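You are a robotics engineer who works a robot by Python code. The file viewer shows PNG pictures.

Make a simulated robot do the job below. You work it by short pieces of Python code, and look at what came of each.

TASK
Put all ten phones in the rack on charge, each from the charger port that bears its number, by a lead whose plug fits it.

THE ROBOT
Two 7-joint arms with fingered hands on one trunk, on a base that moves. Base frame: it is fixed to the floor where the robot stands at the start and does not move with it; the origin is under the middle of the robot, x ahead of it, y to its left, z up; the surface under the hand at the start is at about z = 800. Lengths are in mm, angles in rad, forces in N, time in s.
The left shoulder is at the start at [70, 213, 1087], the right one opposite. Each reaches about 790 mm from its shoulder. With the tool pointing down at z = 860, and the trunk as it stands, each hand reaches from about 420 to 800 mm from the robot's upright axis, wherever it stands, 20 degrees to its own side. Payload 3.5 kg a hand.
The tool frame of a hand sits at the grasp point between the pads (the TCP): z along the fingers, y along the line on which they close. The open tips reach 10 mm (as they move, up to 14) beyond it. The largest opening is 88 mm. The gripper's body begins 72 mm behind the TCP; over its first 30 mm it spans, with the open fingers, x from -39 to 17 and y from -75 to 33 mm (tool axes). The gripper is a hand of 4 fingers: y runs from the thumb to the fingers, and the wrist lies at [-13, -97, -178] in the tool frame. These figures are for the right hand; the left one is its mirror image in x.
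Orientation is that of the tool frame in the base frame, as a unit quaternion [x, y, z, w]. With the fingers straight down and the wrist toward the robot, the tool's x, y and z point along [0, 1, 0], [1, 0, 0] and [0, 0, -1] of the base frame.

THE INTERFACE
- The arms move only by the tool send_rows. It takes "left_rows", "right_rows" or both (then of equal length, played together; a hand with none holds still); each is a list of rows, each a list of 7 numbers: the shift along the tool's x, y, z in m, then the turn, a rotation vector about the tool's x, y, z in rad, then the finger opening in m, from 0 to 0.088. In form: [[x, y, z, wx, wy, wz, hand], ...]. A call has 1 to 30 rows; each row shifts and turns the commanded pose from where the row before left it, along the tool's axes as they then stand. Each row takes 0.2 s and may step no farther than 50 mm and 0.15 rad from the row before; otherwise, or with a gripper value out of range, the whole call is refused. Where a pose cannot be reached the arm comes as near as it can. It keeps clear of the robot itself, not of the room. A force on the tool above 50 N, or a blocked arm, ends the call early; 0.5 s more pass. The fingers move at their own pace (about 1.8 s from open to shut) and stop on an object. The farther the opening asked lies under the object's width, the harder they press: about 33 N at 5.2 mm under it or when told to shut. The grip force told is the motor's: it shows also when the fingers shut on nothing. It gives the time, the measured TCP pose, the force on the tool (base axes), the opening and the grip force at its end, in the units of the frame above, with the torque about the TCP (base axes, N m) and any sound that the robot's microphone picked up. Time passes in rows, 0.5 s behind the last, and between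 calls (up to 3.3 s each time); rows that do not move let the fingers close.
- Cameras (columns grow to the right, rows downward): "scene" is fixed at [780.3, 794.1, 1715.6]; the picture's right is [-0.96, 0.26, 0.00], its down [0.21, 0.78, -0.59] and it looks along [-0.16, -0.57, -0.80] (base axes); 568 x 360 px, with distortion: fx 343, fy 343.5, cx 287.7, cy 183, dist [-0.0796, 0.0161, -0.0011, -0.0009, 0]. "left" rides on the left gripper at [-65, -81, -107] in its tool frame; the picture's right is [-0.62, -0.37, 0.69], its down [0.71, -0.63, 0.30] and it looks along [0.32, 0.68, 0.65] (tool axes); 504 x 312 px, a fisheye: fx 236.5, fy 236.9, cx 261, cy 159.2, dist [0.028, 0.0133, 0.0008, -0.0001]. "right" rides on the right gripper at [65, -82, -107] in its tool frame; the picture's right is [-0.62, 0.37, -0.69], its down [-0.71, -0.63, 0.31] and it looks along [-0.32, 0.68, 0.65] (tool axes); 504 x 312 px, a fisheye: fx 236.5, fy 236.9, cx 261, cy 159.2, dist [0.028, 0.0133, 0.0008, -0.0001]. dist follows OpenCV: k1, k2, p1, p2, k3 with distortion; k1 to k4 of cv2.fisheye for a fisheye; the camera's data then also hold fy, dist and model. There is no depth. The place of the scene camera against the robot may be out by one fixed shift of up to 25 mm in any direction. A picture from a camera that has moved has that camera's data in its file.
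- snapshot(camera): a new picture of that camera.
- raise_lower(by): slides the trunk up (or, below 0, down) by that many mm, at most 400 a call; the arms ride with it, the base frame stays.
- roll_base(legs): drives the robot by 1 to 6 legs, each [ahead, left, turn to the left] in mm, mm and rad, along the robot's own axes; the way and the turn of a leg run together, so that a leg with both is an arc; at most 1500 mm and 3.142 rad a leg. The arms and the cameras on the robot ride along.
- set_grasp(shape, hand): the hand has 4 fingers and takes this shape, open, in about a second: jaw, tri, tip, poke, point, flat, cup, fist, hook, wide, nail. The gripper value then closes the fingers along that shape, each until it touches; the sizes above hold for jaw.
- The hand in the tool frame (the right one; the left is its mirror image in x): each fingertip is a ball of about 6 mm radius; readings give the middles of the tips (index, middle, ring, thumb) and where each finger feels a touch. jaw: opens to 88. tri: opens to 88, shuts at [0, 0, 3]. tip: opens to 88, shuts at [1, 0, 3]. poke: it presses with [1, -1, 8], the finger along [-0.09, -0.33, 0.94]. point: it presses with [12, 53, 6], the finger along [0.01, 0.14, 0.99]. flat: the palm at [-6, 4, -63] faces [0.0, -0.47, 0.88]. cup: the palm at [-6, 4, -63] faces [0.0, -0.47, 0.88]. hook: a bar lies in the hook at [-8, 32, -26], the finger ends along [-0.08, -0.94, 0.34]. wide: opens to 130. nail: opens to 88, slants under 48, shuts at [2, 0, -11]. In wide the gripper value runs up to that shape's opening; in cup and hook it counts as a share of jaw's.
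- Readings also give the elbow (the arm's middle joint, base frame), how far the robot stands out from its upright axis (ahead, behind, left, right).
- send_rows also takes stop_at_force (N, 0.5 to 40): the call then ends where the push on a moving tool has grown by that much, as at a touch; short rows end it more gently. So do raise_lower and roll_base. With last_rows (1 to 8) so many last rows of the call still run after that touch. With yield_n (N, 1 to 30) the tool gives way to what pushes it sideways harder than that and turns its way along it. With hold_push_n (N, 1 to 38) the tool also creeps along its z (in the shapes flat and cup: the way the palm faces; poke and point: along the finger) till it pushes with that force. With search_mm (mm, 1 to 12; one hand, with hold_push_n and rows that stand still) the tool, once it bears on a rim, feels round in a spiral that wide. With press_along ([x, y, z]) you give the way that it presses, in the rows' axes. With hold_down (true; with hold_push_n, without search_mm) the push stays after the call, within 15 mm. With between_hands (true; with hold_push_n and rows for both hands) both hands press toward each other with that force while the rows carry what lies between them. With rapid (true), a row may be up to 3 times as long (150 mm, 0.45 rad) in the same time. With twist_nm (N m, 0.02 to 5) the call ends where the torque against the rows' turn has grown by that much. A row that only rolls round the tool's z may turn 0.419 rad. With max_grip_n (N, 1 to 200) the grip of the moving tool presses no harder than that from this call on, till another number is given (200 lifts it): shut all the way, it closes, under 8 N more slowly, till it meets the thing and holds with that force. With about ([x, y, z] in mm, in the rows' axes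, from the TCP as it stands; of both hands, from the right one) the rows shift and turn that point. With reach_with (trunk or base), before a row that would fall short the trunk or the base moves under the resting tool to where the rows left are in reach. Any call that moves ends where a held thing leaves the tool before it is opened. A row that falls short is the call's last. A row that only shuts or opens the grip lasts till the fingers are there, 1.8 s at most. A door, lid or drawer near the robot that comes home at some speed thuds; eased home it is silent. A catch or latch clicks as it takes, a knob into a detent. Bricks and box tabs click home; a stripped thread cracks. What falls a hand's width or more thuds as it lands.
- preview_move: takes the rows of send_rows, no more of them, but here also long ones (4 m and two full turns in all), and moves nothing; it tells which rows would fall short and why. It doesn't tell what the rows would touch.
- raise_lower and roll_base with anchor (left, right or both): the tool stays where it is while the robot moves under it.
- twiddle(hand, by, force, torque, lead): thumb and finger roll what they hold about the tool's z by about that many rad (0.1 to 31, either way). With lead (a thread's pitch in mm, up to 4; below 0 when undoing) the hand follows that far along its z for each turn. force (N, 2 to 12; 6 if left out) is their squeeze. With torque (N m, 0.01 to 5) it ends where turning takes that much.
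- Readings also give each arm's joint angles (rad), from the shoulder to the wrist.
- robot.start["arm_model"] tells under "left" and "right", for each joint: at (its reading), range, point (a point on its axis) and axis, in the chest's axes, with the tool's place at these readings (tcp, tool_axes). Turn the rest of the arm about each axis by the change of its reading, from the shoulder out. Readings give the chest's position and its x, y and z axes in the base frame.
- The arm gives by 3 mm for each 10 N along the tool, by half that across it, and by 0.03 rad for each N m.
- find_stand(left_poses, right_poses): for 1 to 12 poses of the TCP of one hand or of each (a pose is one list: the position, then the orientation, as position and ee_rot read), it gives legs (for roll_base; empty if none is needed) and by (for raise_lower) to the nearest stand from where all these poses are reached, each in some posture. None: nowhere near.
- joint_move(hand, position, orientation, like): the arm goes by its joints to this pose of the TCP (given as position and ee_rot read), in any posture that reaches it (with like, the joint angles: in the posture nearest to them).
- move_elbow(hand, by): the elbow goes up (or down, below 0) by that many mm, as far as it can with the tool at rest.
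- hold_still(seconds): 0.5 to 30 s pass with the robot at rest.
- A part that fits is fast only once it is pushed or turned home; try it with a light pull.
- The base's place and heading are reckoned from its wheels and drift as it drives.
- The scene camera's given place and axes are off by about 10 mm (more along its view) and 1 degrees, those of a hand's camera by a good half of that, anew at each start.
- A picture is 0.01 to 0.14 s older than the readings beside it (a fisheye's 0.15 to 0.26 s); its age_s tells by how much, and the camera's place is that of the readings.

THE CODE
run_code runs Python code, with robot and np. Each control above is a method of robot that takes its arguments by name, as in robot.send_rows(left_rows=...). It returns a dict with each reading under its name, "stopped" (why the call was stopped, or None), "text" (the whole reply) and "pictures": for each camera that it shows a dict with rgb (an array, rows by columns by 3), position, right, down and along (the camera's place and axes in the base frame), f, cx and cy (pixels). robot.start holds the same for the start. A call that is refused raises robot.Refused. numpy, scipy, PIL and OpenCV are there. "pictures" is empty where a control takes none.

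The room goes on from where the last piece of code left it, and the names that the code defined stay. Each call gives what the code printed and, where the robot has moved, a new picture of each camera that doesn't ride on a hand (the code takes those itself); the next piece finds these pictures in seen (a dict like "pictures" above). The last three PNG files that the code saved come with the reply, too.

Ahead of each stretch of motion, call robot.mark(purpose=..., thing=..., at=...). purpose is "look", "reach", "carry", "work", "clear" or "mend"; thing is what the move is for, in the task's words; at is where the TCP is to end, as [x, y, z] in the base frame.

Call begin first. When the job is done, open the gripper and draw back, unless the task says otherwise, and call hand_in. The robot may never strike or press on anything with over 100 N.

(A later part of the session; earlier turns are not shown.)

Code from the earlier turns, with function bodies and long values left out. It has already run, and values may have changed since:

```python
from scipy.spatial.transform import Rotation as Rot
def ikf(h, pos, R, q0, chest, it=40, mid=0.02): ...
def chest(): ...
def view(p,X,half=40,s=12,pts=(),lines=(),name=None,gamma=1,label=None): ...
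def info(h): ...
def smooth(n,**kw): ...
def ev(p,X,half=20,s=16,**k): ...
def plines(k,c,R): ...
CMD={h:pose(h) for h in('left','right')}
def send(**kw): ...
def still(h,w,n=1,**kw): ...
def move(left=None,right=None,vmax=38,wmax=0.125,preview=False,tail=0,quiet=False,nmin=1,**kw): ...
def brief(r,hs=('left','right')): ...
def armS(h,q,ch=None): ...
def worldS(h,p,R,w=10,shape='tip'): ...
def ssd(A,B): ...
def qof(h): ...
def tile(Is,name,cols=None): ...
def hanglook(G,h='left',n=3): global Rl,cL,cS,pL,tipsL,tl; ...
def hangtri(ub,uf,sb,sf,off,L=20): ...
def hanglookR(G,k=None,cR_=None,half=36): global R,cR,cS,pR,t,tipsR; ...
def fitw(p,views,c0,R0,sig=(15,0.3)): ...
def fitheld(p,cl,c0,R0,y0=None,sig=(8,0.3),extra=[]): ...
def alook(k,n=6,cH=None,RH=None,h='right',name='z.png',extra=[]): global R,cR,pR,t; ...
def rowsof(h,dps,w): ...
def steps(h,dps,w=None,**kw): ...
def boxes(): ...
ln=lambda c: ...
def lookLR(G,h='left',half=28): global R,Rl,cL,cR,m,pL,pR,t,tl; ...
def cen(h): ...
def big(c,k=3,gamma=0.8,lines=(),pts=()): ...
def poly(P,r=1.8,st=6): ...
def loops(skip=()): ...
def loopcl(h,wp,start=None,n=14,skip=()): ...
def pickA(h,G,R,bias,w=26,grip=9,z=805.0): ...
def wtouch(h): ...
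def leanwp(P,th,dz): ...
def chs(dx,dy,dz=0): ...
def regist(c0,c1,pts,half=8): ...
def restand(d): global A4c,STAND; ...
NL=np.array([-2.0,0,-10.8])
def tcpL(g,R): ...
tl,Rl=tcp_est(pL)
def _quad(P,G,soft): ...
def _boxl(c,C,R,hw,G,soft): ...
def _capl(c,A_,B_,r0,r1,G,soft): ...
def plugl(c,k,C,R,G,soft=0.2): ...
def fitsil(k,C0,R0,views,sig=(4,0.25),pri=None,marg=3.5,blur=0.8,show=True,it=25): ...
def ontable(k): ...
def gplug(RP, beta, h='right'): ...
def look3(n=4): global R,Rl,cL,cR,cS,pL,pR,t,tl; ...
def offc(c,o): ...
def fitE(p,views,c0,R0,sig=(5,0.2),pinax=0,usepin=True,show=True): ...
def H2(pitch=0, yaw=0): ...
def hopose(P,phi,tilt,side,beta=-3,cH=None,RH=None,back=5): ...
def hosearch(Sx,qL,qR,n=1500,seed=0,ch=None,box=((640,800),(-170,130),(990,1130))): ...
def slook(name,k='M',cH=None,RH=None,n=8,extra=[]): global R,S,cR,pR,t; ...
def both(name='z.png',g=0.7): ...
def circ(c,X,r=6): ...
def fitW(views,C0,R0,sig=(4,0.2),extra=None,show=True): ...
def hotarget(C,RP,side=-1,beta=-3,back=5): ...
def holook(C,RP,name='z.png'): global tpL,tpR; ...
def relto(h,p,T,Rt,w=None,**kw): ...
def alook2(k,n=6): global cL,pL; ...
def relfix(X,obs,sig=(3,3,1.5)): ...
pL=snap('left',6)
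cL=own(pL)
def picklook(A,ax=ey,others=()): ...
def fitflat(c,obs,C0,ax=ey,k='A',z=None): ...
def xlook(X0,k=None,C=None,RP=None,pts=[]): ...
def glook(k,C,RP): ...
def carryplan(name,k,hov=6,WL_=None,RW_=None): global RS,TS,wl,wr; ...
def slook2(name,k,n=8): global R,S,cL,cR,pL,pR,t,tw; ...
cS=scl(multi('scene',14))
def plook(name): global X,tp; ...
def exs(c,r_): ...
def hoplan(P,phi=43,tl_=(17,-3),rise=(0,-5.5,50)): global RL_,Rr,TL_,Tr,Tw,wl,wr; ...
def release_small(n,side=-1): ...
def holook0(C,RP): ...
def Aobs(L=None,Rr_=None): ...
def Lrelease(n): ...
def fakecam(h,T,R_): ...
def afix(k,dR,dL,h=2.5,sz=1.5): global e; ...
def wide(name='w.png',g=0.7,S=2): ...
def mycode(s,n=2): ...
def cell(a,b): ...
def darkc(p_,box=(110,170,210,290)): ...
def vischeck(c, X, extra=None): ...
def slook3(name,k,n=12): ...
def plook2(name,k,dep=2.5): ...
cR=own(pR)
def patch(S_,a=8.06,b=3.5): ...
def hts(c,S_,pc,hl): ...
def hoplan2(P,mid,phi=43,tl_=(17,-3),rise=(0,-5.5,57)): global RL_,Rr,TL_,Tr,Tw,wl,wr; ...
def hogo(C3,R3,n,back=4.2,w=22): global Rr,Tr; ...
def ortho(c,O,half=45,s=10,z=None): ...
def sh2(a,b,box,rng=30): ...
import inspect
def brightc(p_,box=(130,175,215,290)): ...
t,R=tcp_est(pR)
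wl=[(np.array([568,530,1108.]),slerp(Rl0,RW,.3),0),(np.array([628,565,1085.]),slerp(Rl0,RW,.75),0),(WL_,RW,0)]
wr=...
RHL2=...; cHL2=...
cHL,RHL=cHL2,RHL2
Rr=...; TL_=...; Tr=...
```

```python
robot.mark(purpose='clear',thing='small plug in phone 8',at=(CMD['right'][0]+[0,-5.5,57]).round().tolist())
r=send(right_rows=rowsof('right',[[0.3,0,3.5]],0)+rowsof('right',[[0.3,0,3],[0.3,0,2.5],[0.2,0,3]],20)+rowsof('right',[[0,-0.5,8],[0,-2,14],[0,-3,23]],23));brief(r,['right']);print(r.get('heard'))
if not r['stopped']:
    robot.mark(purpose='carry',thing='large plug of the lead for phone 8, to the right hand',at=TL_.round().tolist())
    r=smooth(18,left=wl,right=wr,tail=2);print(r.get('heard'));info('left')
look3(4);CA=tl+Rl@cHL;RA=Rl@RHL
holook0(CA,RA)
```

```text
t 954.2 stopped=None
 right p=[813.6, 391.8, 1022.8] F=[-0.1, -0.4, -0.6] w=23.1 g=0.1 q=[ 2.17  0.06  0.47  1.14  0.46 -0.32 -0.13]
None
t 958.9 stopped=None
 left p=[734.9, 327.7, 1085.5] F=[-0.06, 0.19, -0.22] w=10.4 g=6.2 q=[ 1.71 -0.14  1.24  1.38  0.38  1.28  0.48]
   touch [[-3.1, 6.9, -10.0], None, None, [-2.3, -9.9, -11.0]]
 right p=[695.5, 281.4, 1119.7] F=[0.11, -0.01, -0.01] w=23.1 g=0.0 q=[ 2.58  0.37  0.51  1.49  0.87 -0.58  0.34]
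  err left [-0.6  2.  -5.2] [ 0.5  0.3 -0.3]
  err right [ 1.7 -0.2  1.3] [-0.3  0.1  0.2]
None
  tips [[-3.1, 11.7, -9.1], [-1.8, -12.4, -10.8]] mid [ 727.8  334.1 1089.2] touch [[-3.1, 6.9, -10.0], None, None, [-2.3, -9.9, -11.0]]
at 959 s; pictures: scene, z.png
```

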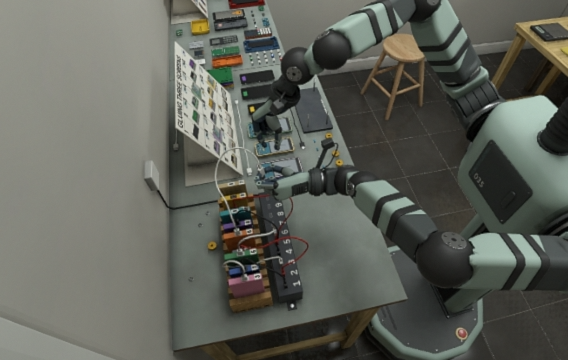

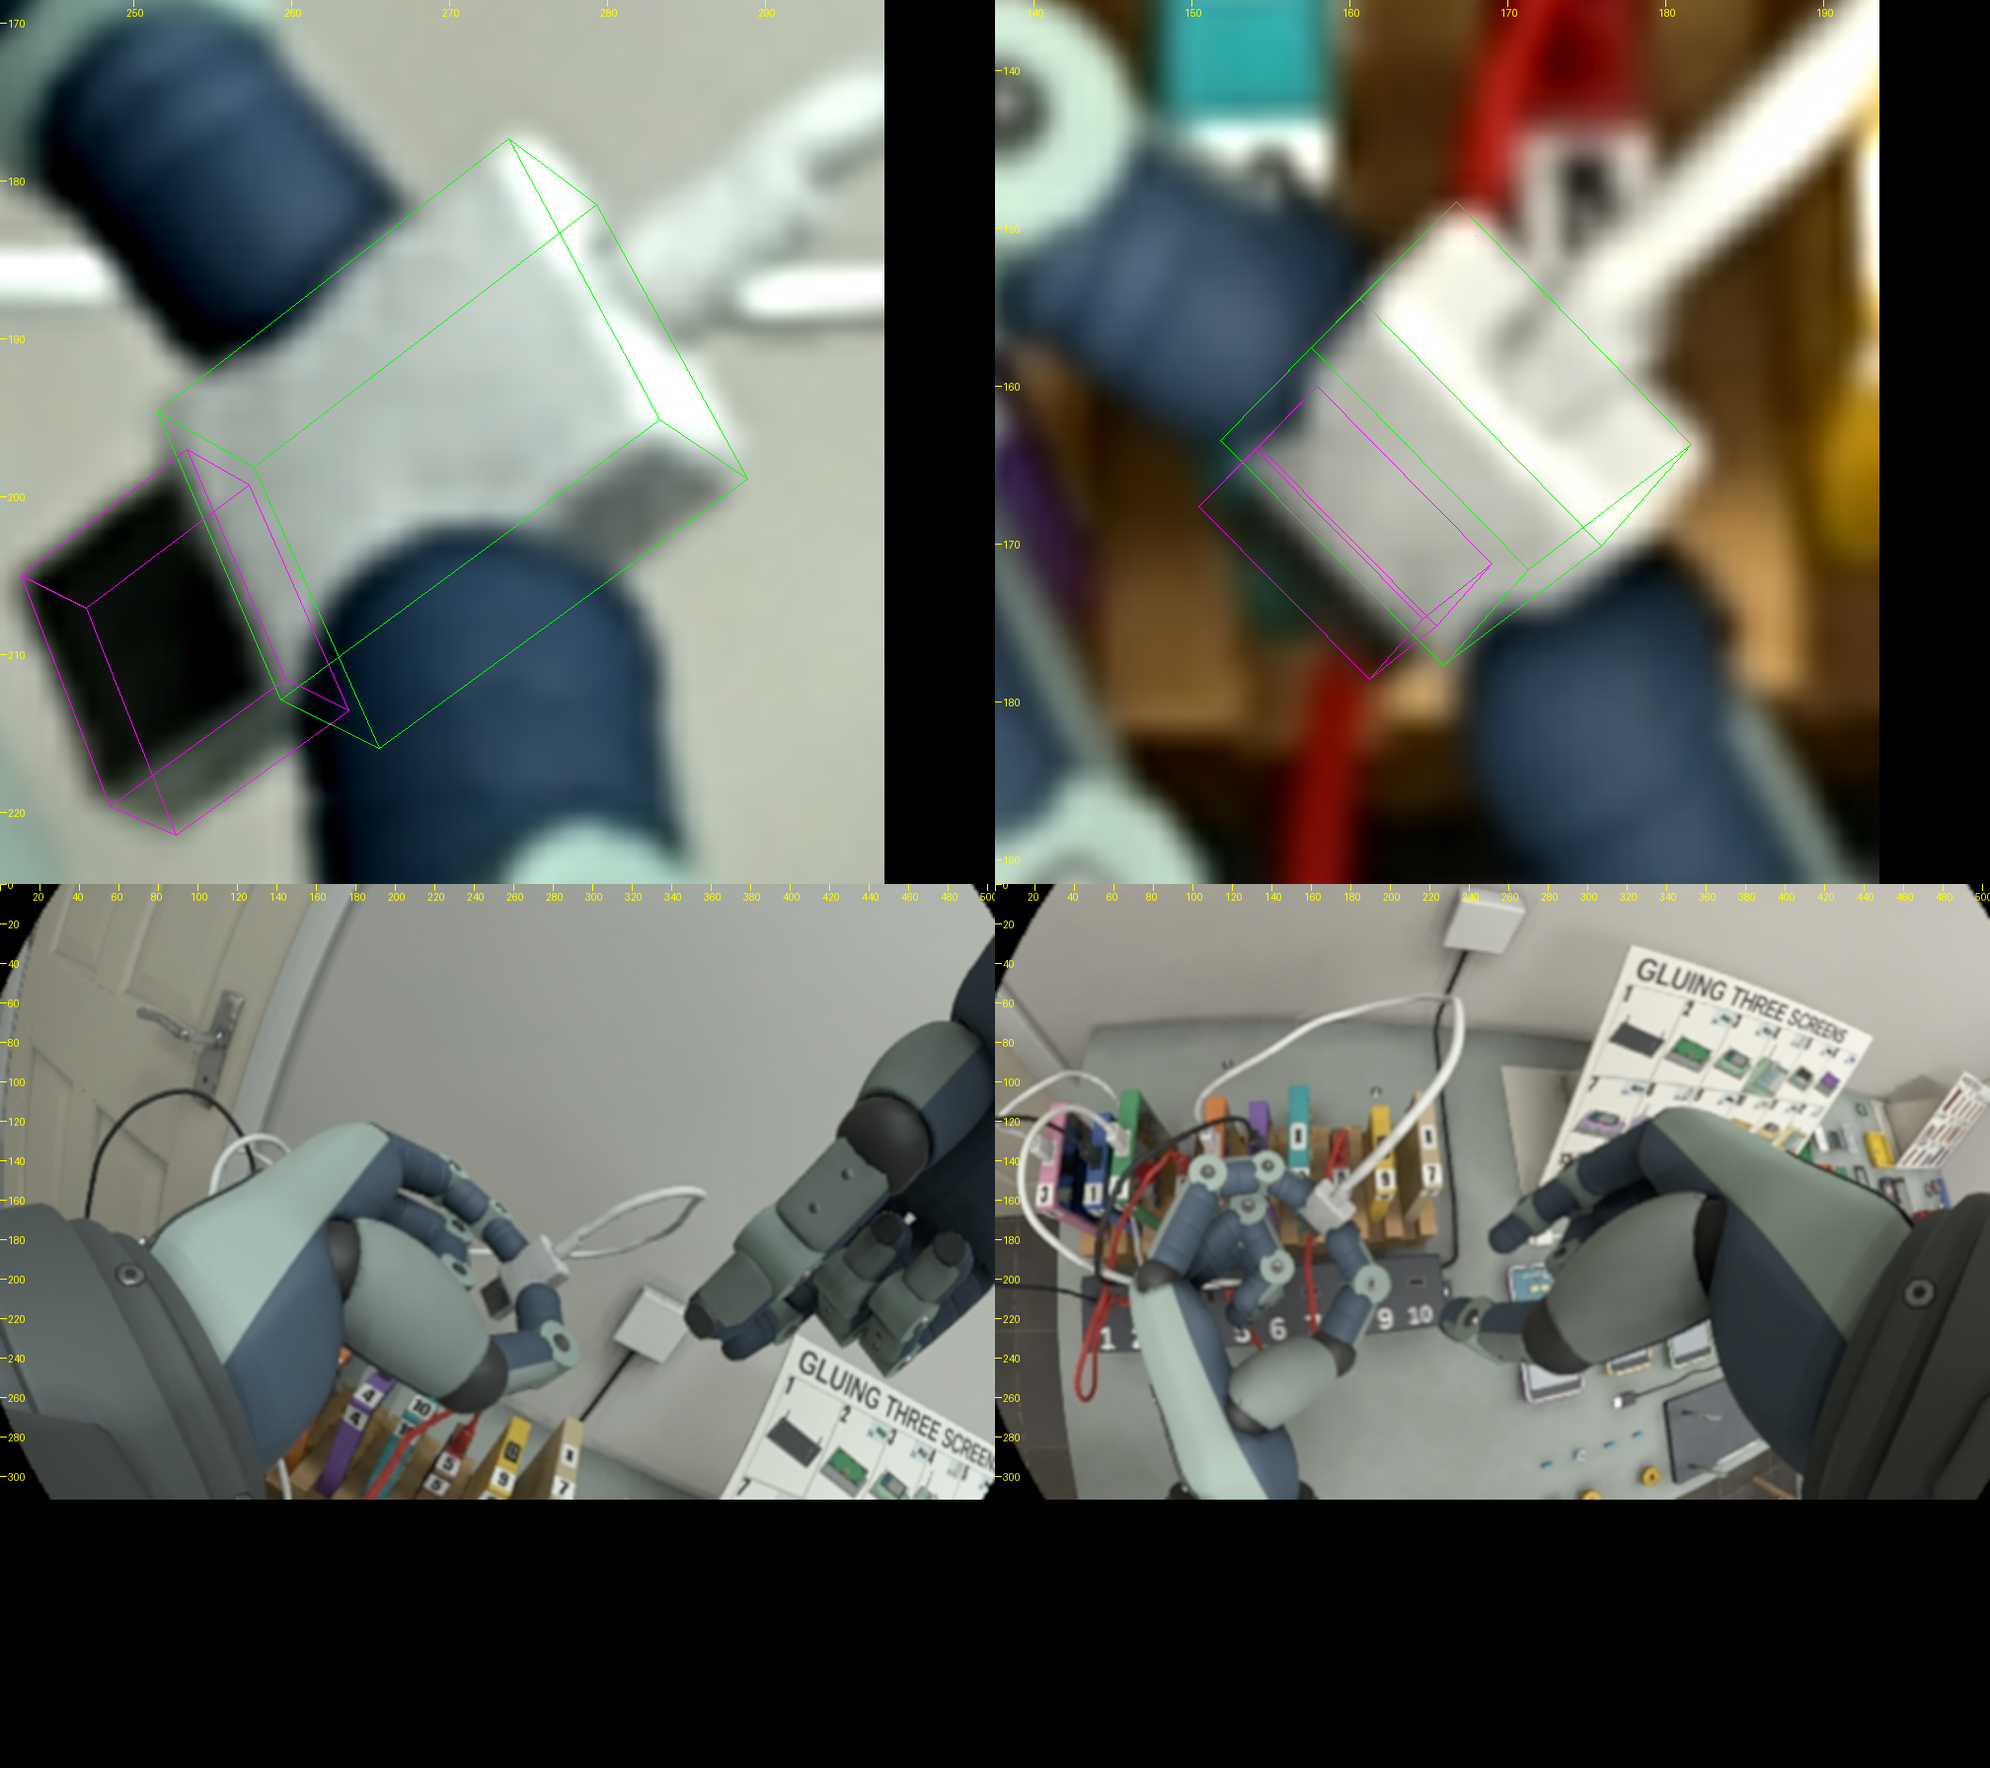

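```python
oL=Aobs({'+b+':(274,177.3),'-b+':(283,195.3),'-b-':(288.8,198.3),'+f+':(251.3,194.7),'+t+':(242.5,205.3),'-t+':(248.3,219.5),'-t-':(252,221)})
oR=Aobs({'+b-':(167.2,148.4),'+b+':(161.3,154.6),'-b+':(176.5,170.5),'-b-':(182.9,164.5),'+f+':(152.5,165),'-f+':(166,177.5),'+t+':(151.5,168),'-t+':(162.5,177.7)})
C3,R3=fitW([(cL,0.8,oL),(cR,0.4,oR)],CA,RA);print(R3.T@(tl+Rl@NL-C3))
def hogo(C3,R3,n,back=4.2,w=22):
    global Tr,Rr
    Tr,Rr=hotarget(C3,R3,back=back);off=(CMD['right'][0]-t)*0.7+[0,0,0.5]
    wr=[(Tr+off-18*Rr[:,0]-24*Rr[:,2],Rr,w),(Tr+off-2*Rr[:,0]-12*Rr[:,2],Rr,w),(Tr+off,Rr,w)]
    robot.mark(purpose='reach',thing='large plug of the lead for phone %d, in the left hand'%n,at=Tr.round().tolist())
    r=move(right=wr,nmin=8,tail=3);info('left');look3(6);holook(C3,R3)
Tr,Rr=hotarget(C3,R3,back=4.2);q,e_,m_=ikf('right',Tr,Rr,qof('right'),chest());print(e_,m_,ssd(worldS('right',Tr,Rr,22),worldS('left',tl,Rl,12,'nail')),np.degrees(Rot.from_matrix(Rr@CMD['right'][1].T).as_rotvec()))
if e_<1: hogo(C3,R3,8)
```

```text
res [-0.4  0.2  0.1 -0.2 -0.5  0.2  0.4 -0.2  0.  -0.5  0.1  0.1  0.5  0.3  0.1  0.8  0.3  0.5  0.1 -0.3 -1.  -0.5  0.4 -1.2  0.8  0.  -0.5 -0.  -0.5  1.1] offs [-0.8 -0.   0.2 -0.1] 
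 d(local) [-0.4 -0.6  0.3] rot(local) [-0.1 -0.8 -0.1]
[1.19 3.64 2.79]
2.842170943040401e-14 0.5358645861363711 2.4037912348079242 [ 0.58 -0.13  0.41]
t 961.2 stopped=None
 right p=[727.4, 326.9, 1096.4] F=[0.27, -0.26, 0.17] w=23.1 g=0.0 q=[ 2.44  0.25  0.56  1.35  0.84 -0.59  0.41]
  err right [ 0.1 -0.8 -0.8] [-0.2  0.2 -0.3]
  tips [[-3.1, 11.7, -9.1], [-1.8, -12.4, -10.8]] mid [ 727.8  333.9 1089.3] touch [[-2.8, 6.4, -10.1], None, None, [-1.7, -9.4, -10.2]]
R pinch in plug [-0.7 -3.4  0.4]
at 961 s; pictures: scene, z.png
```

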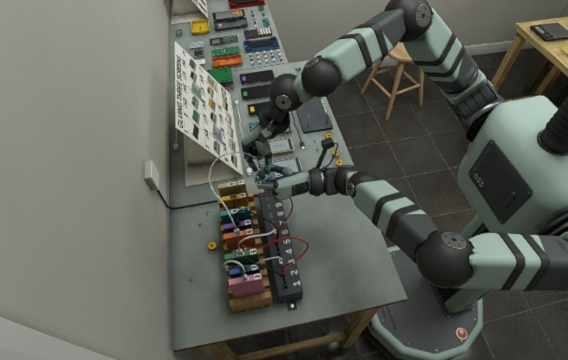

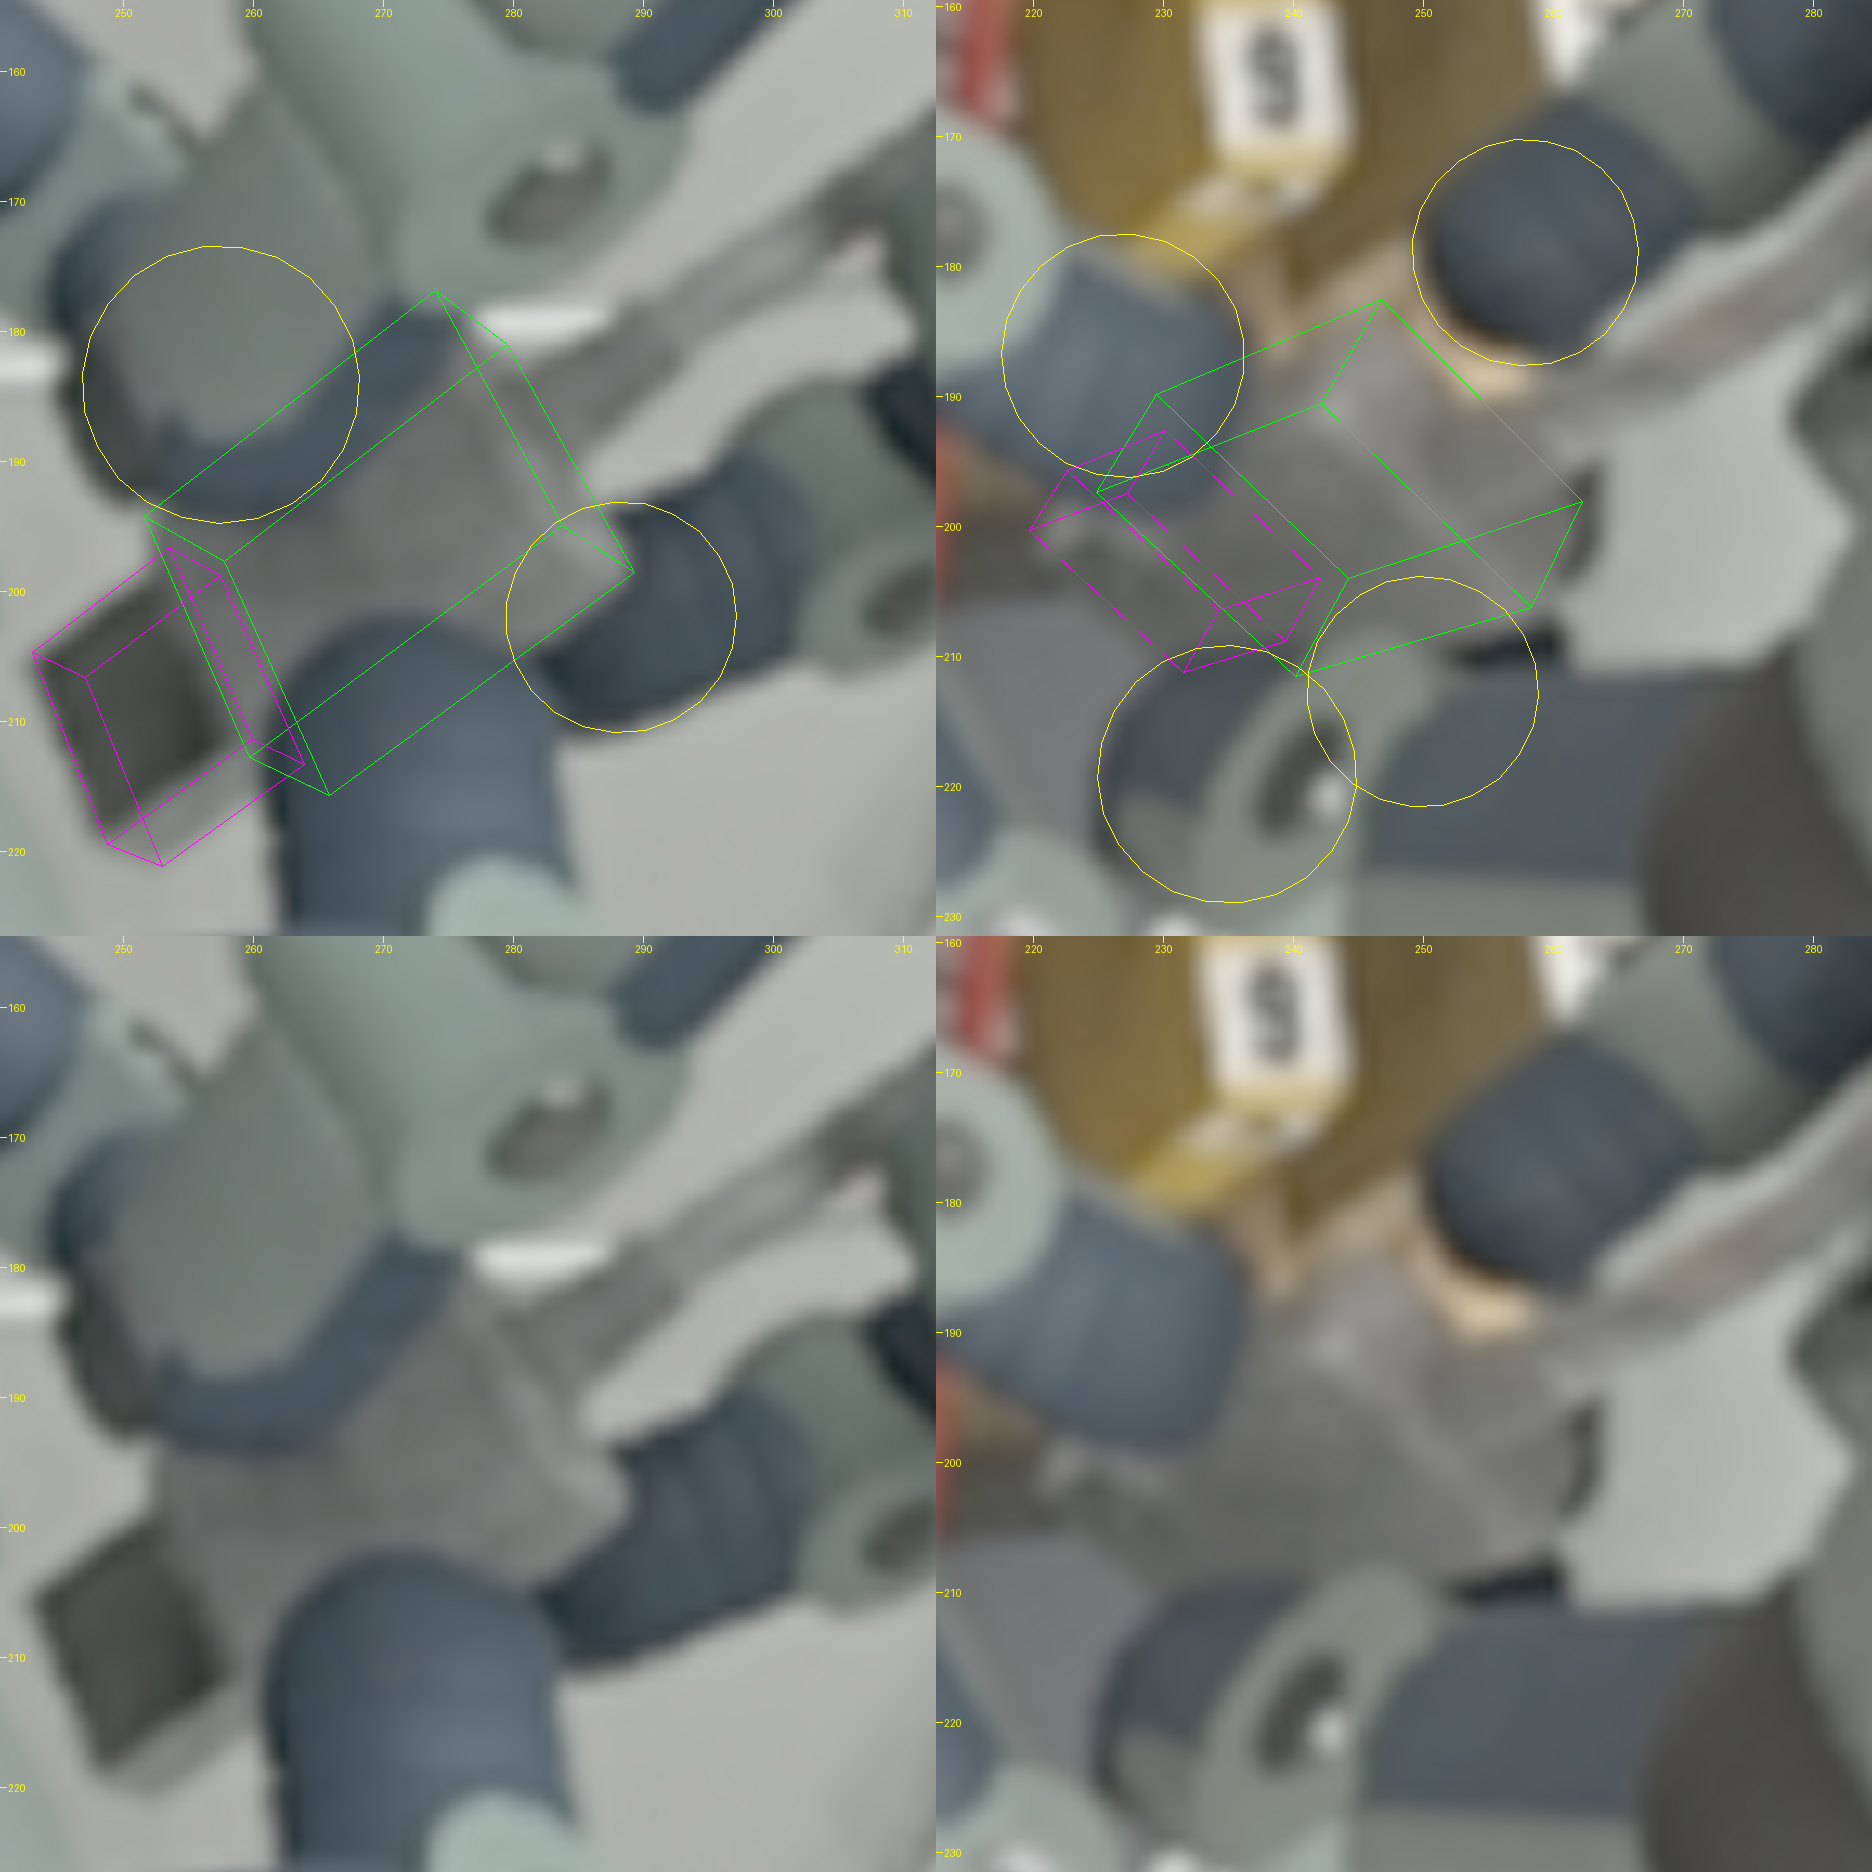

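```python
dv=Rr[:,2]*0.5+Rr[:,0]*0.4
r=send(right_rows=rowsof('right',[dv],22)+rowsof('right',[dv*0]*2,0),max_grip_n=10);brief(r,['right','left']);info('right');look3(6);holook(C3,R3)
```

```text
t 963.3 stopped=None
 right p=[727.8, 326.9, 1096.3] F=[-1.24, -0.06, 0.14] w=4.8 g=9.7 q=[ 2.44  0.25  0.56  1.35  0.84 -0.59  0.41]
   touch [[3.1, 4.0, 3.0], None, None, [0.4, -3.8, 2.6]]
 left p=[733.7, 326.8, 1085.8] F=[1.21, 0.24, -0.38] w=10.3 g=7.3 q=[ 1.71 -0.14  1.24  1.38  0.38  1.28  0.48]
   touch [[-1.8, 7.5, -8.8], None, None, [-1.8, -8.9, -11.2]]
  tips [[3.0, 6.7, 3.0], [1.0, -9.0, 2.2]] mid [ 728.4  330.  1094.8] touch [[3.1, 4.0, 3.0], None, None, [0.4, -3.8, 2.6]]
R pinch in plug [ 1.1 -3.1  0.2]
at 963 s; pictures: scene, z.png
```

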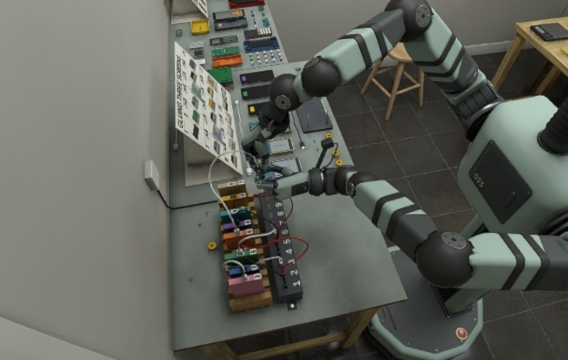

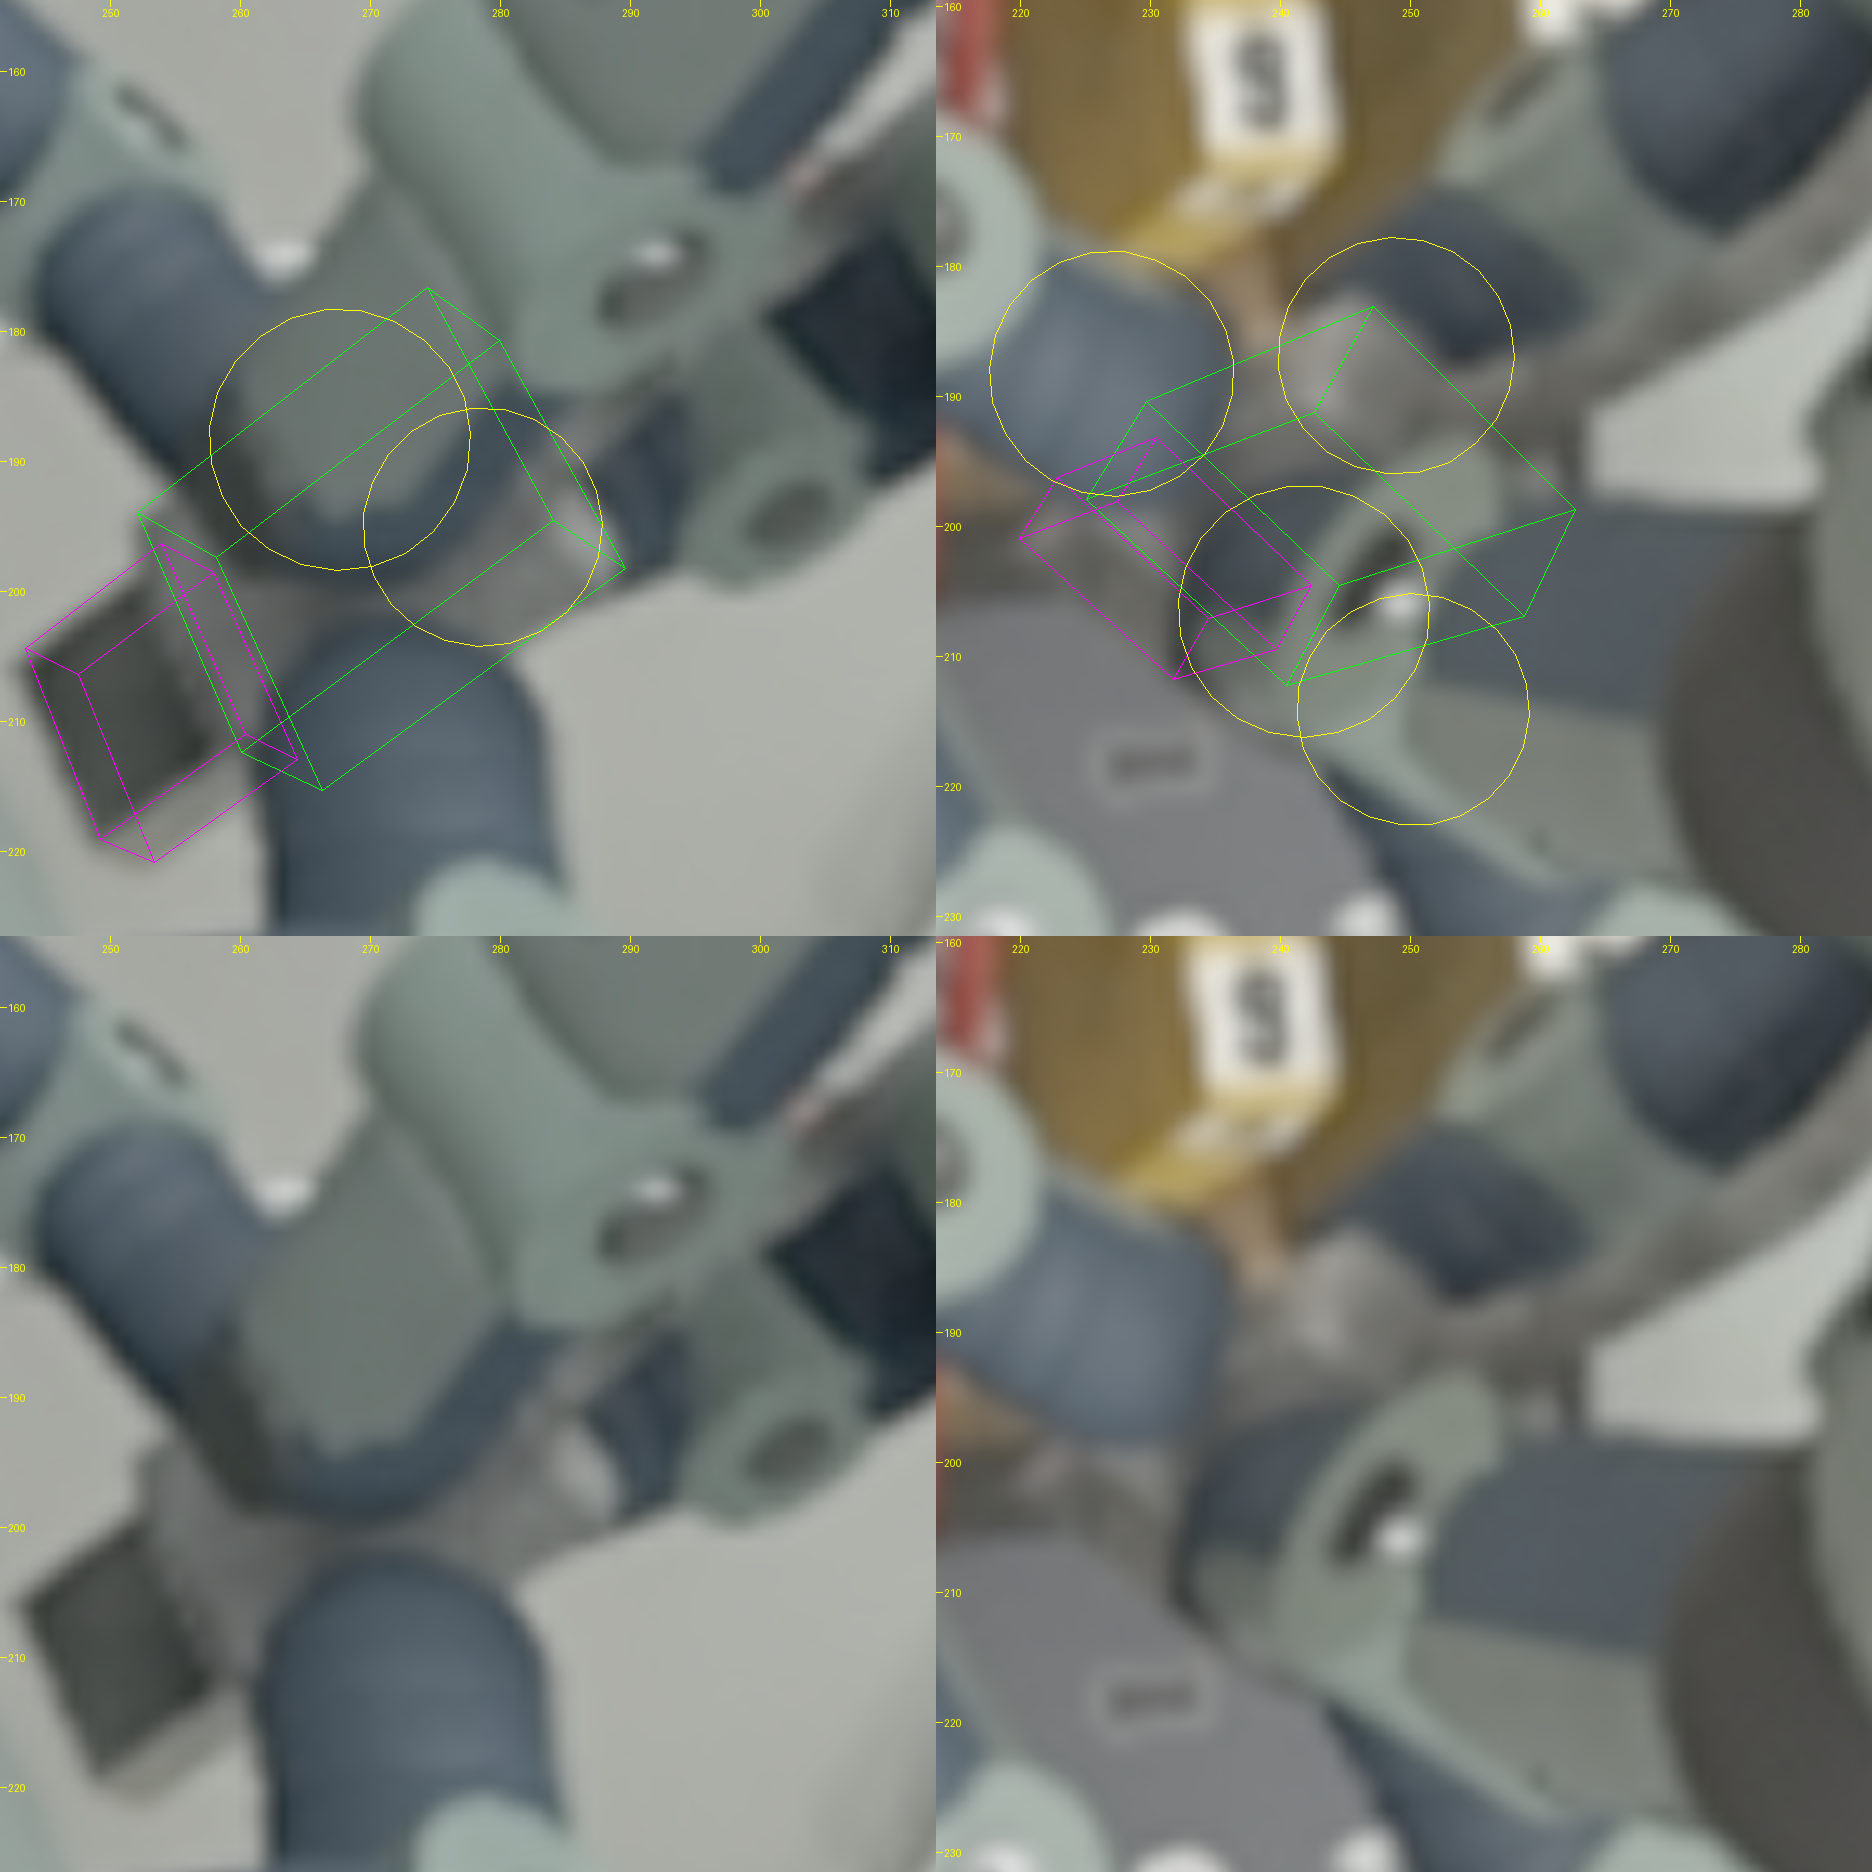

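```python
cHA=R.T@(C3-t);RHA=R.T@R3
r=Lrelease(8);r=still('right',0,2);look3(8)
tile([view(cL,t+R@cHA,22,20,gamma=0.65,lines=plines('A',t+R@cHA,R@RHA)),view(cR,(238,198),26,17,gamma=0.6,lines=plines('A',t+R@cHA,R@RHA)),ev(cL,t+R@cHA,22,20),ev(cR,(238,198),26,17)],'z.png',2);wide()
```

```text
t 966.2 stopped=None
 right p=[730.2, 326.8, 1096.2] F=[0.0, -1.0, 0.6] w=4.8 g=10.0 q=[ 2.43  0.26  0.57  1.36  0.84 -0.57  0.41]
   touch [[2.5, 4.5, 3.1], None, None, [-0.2, -3.3, 1.7]]
  tips [[2.3, 8.2, 2.9], [-1.4, -7.1, 1.9]] mid [ 730.8  327.7 1094. ] touch [[2.5, 4.5, 3.1], None, None, [-0.2, -3.3, 1.7]]
None
at 967 s; pictures: scene, z.png, w.png
```

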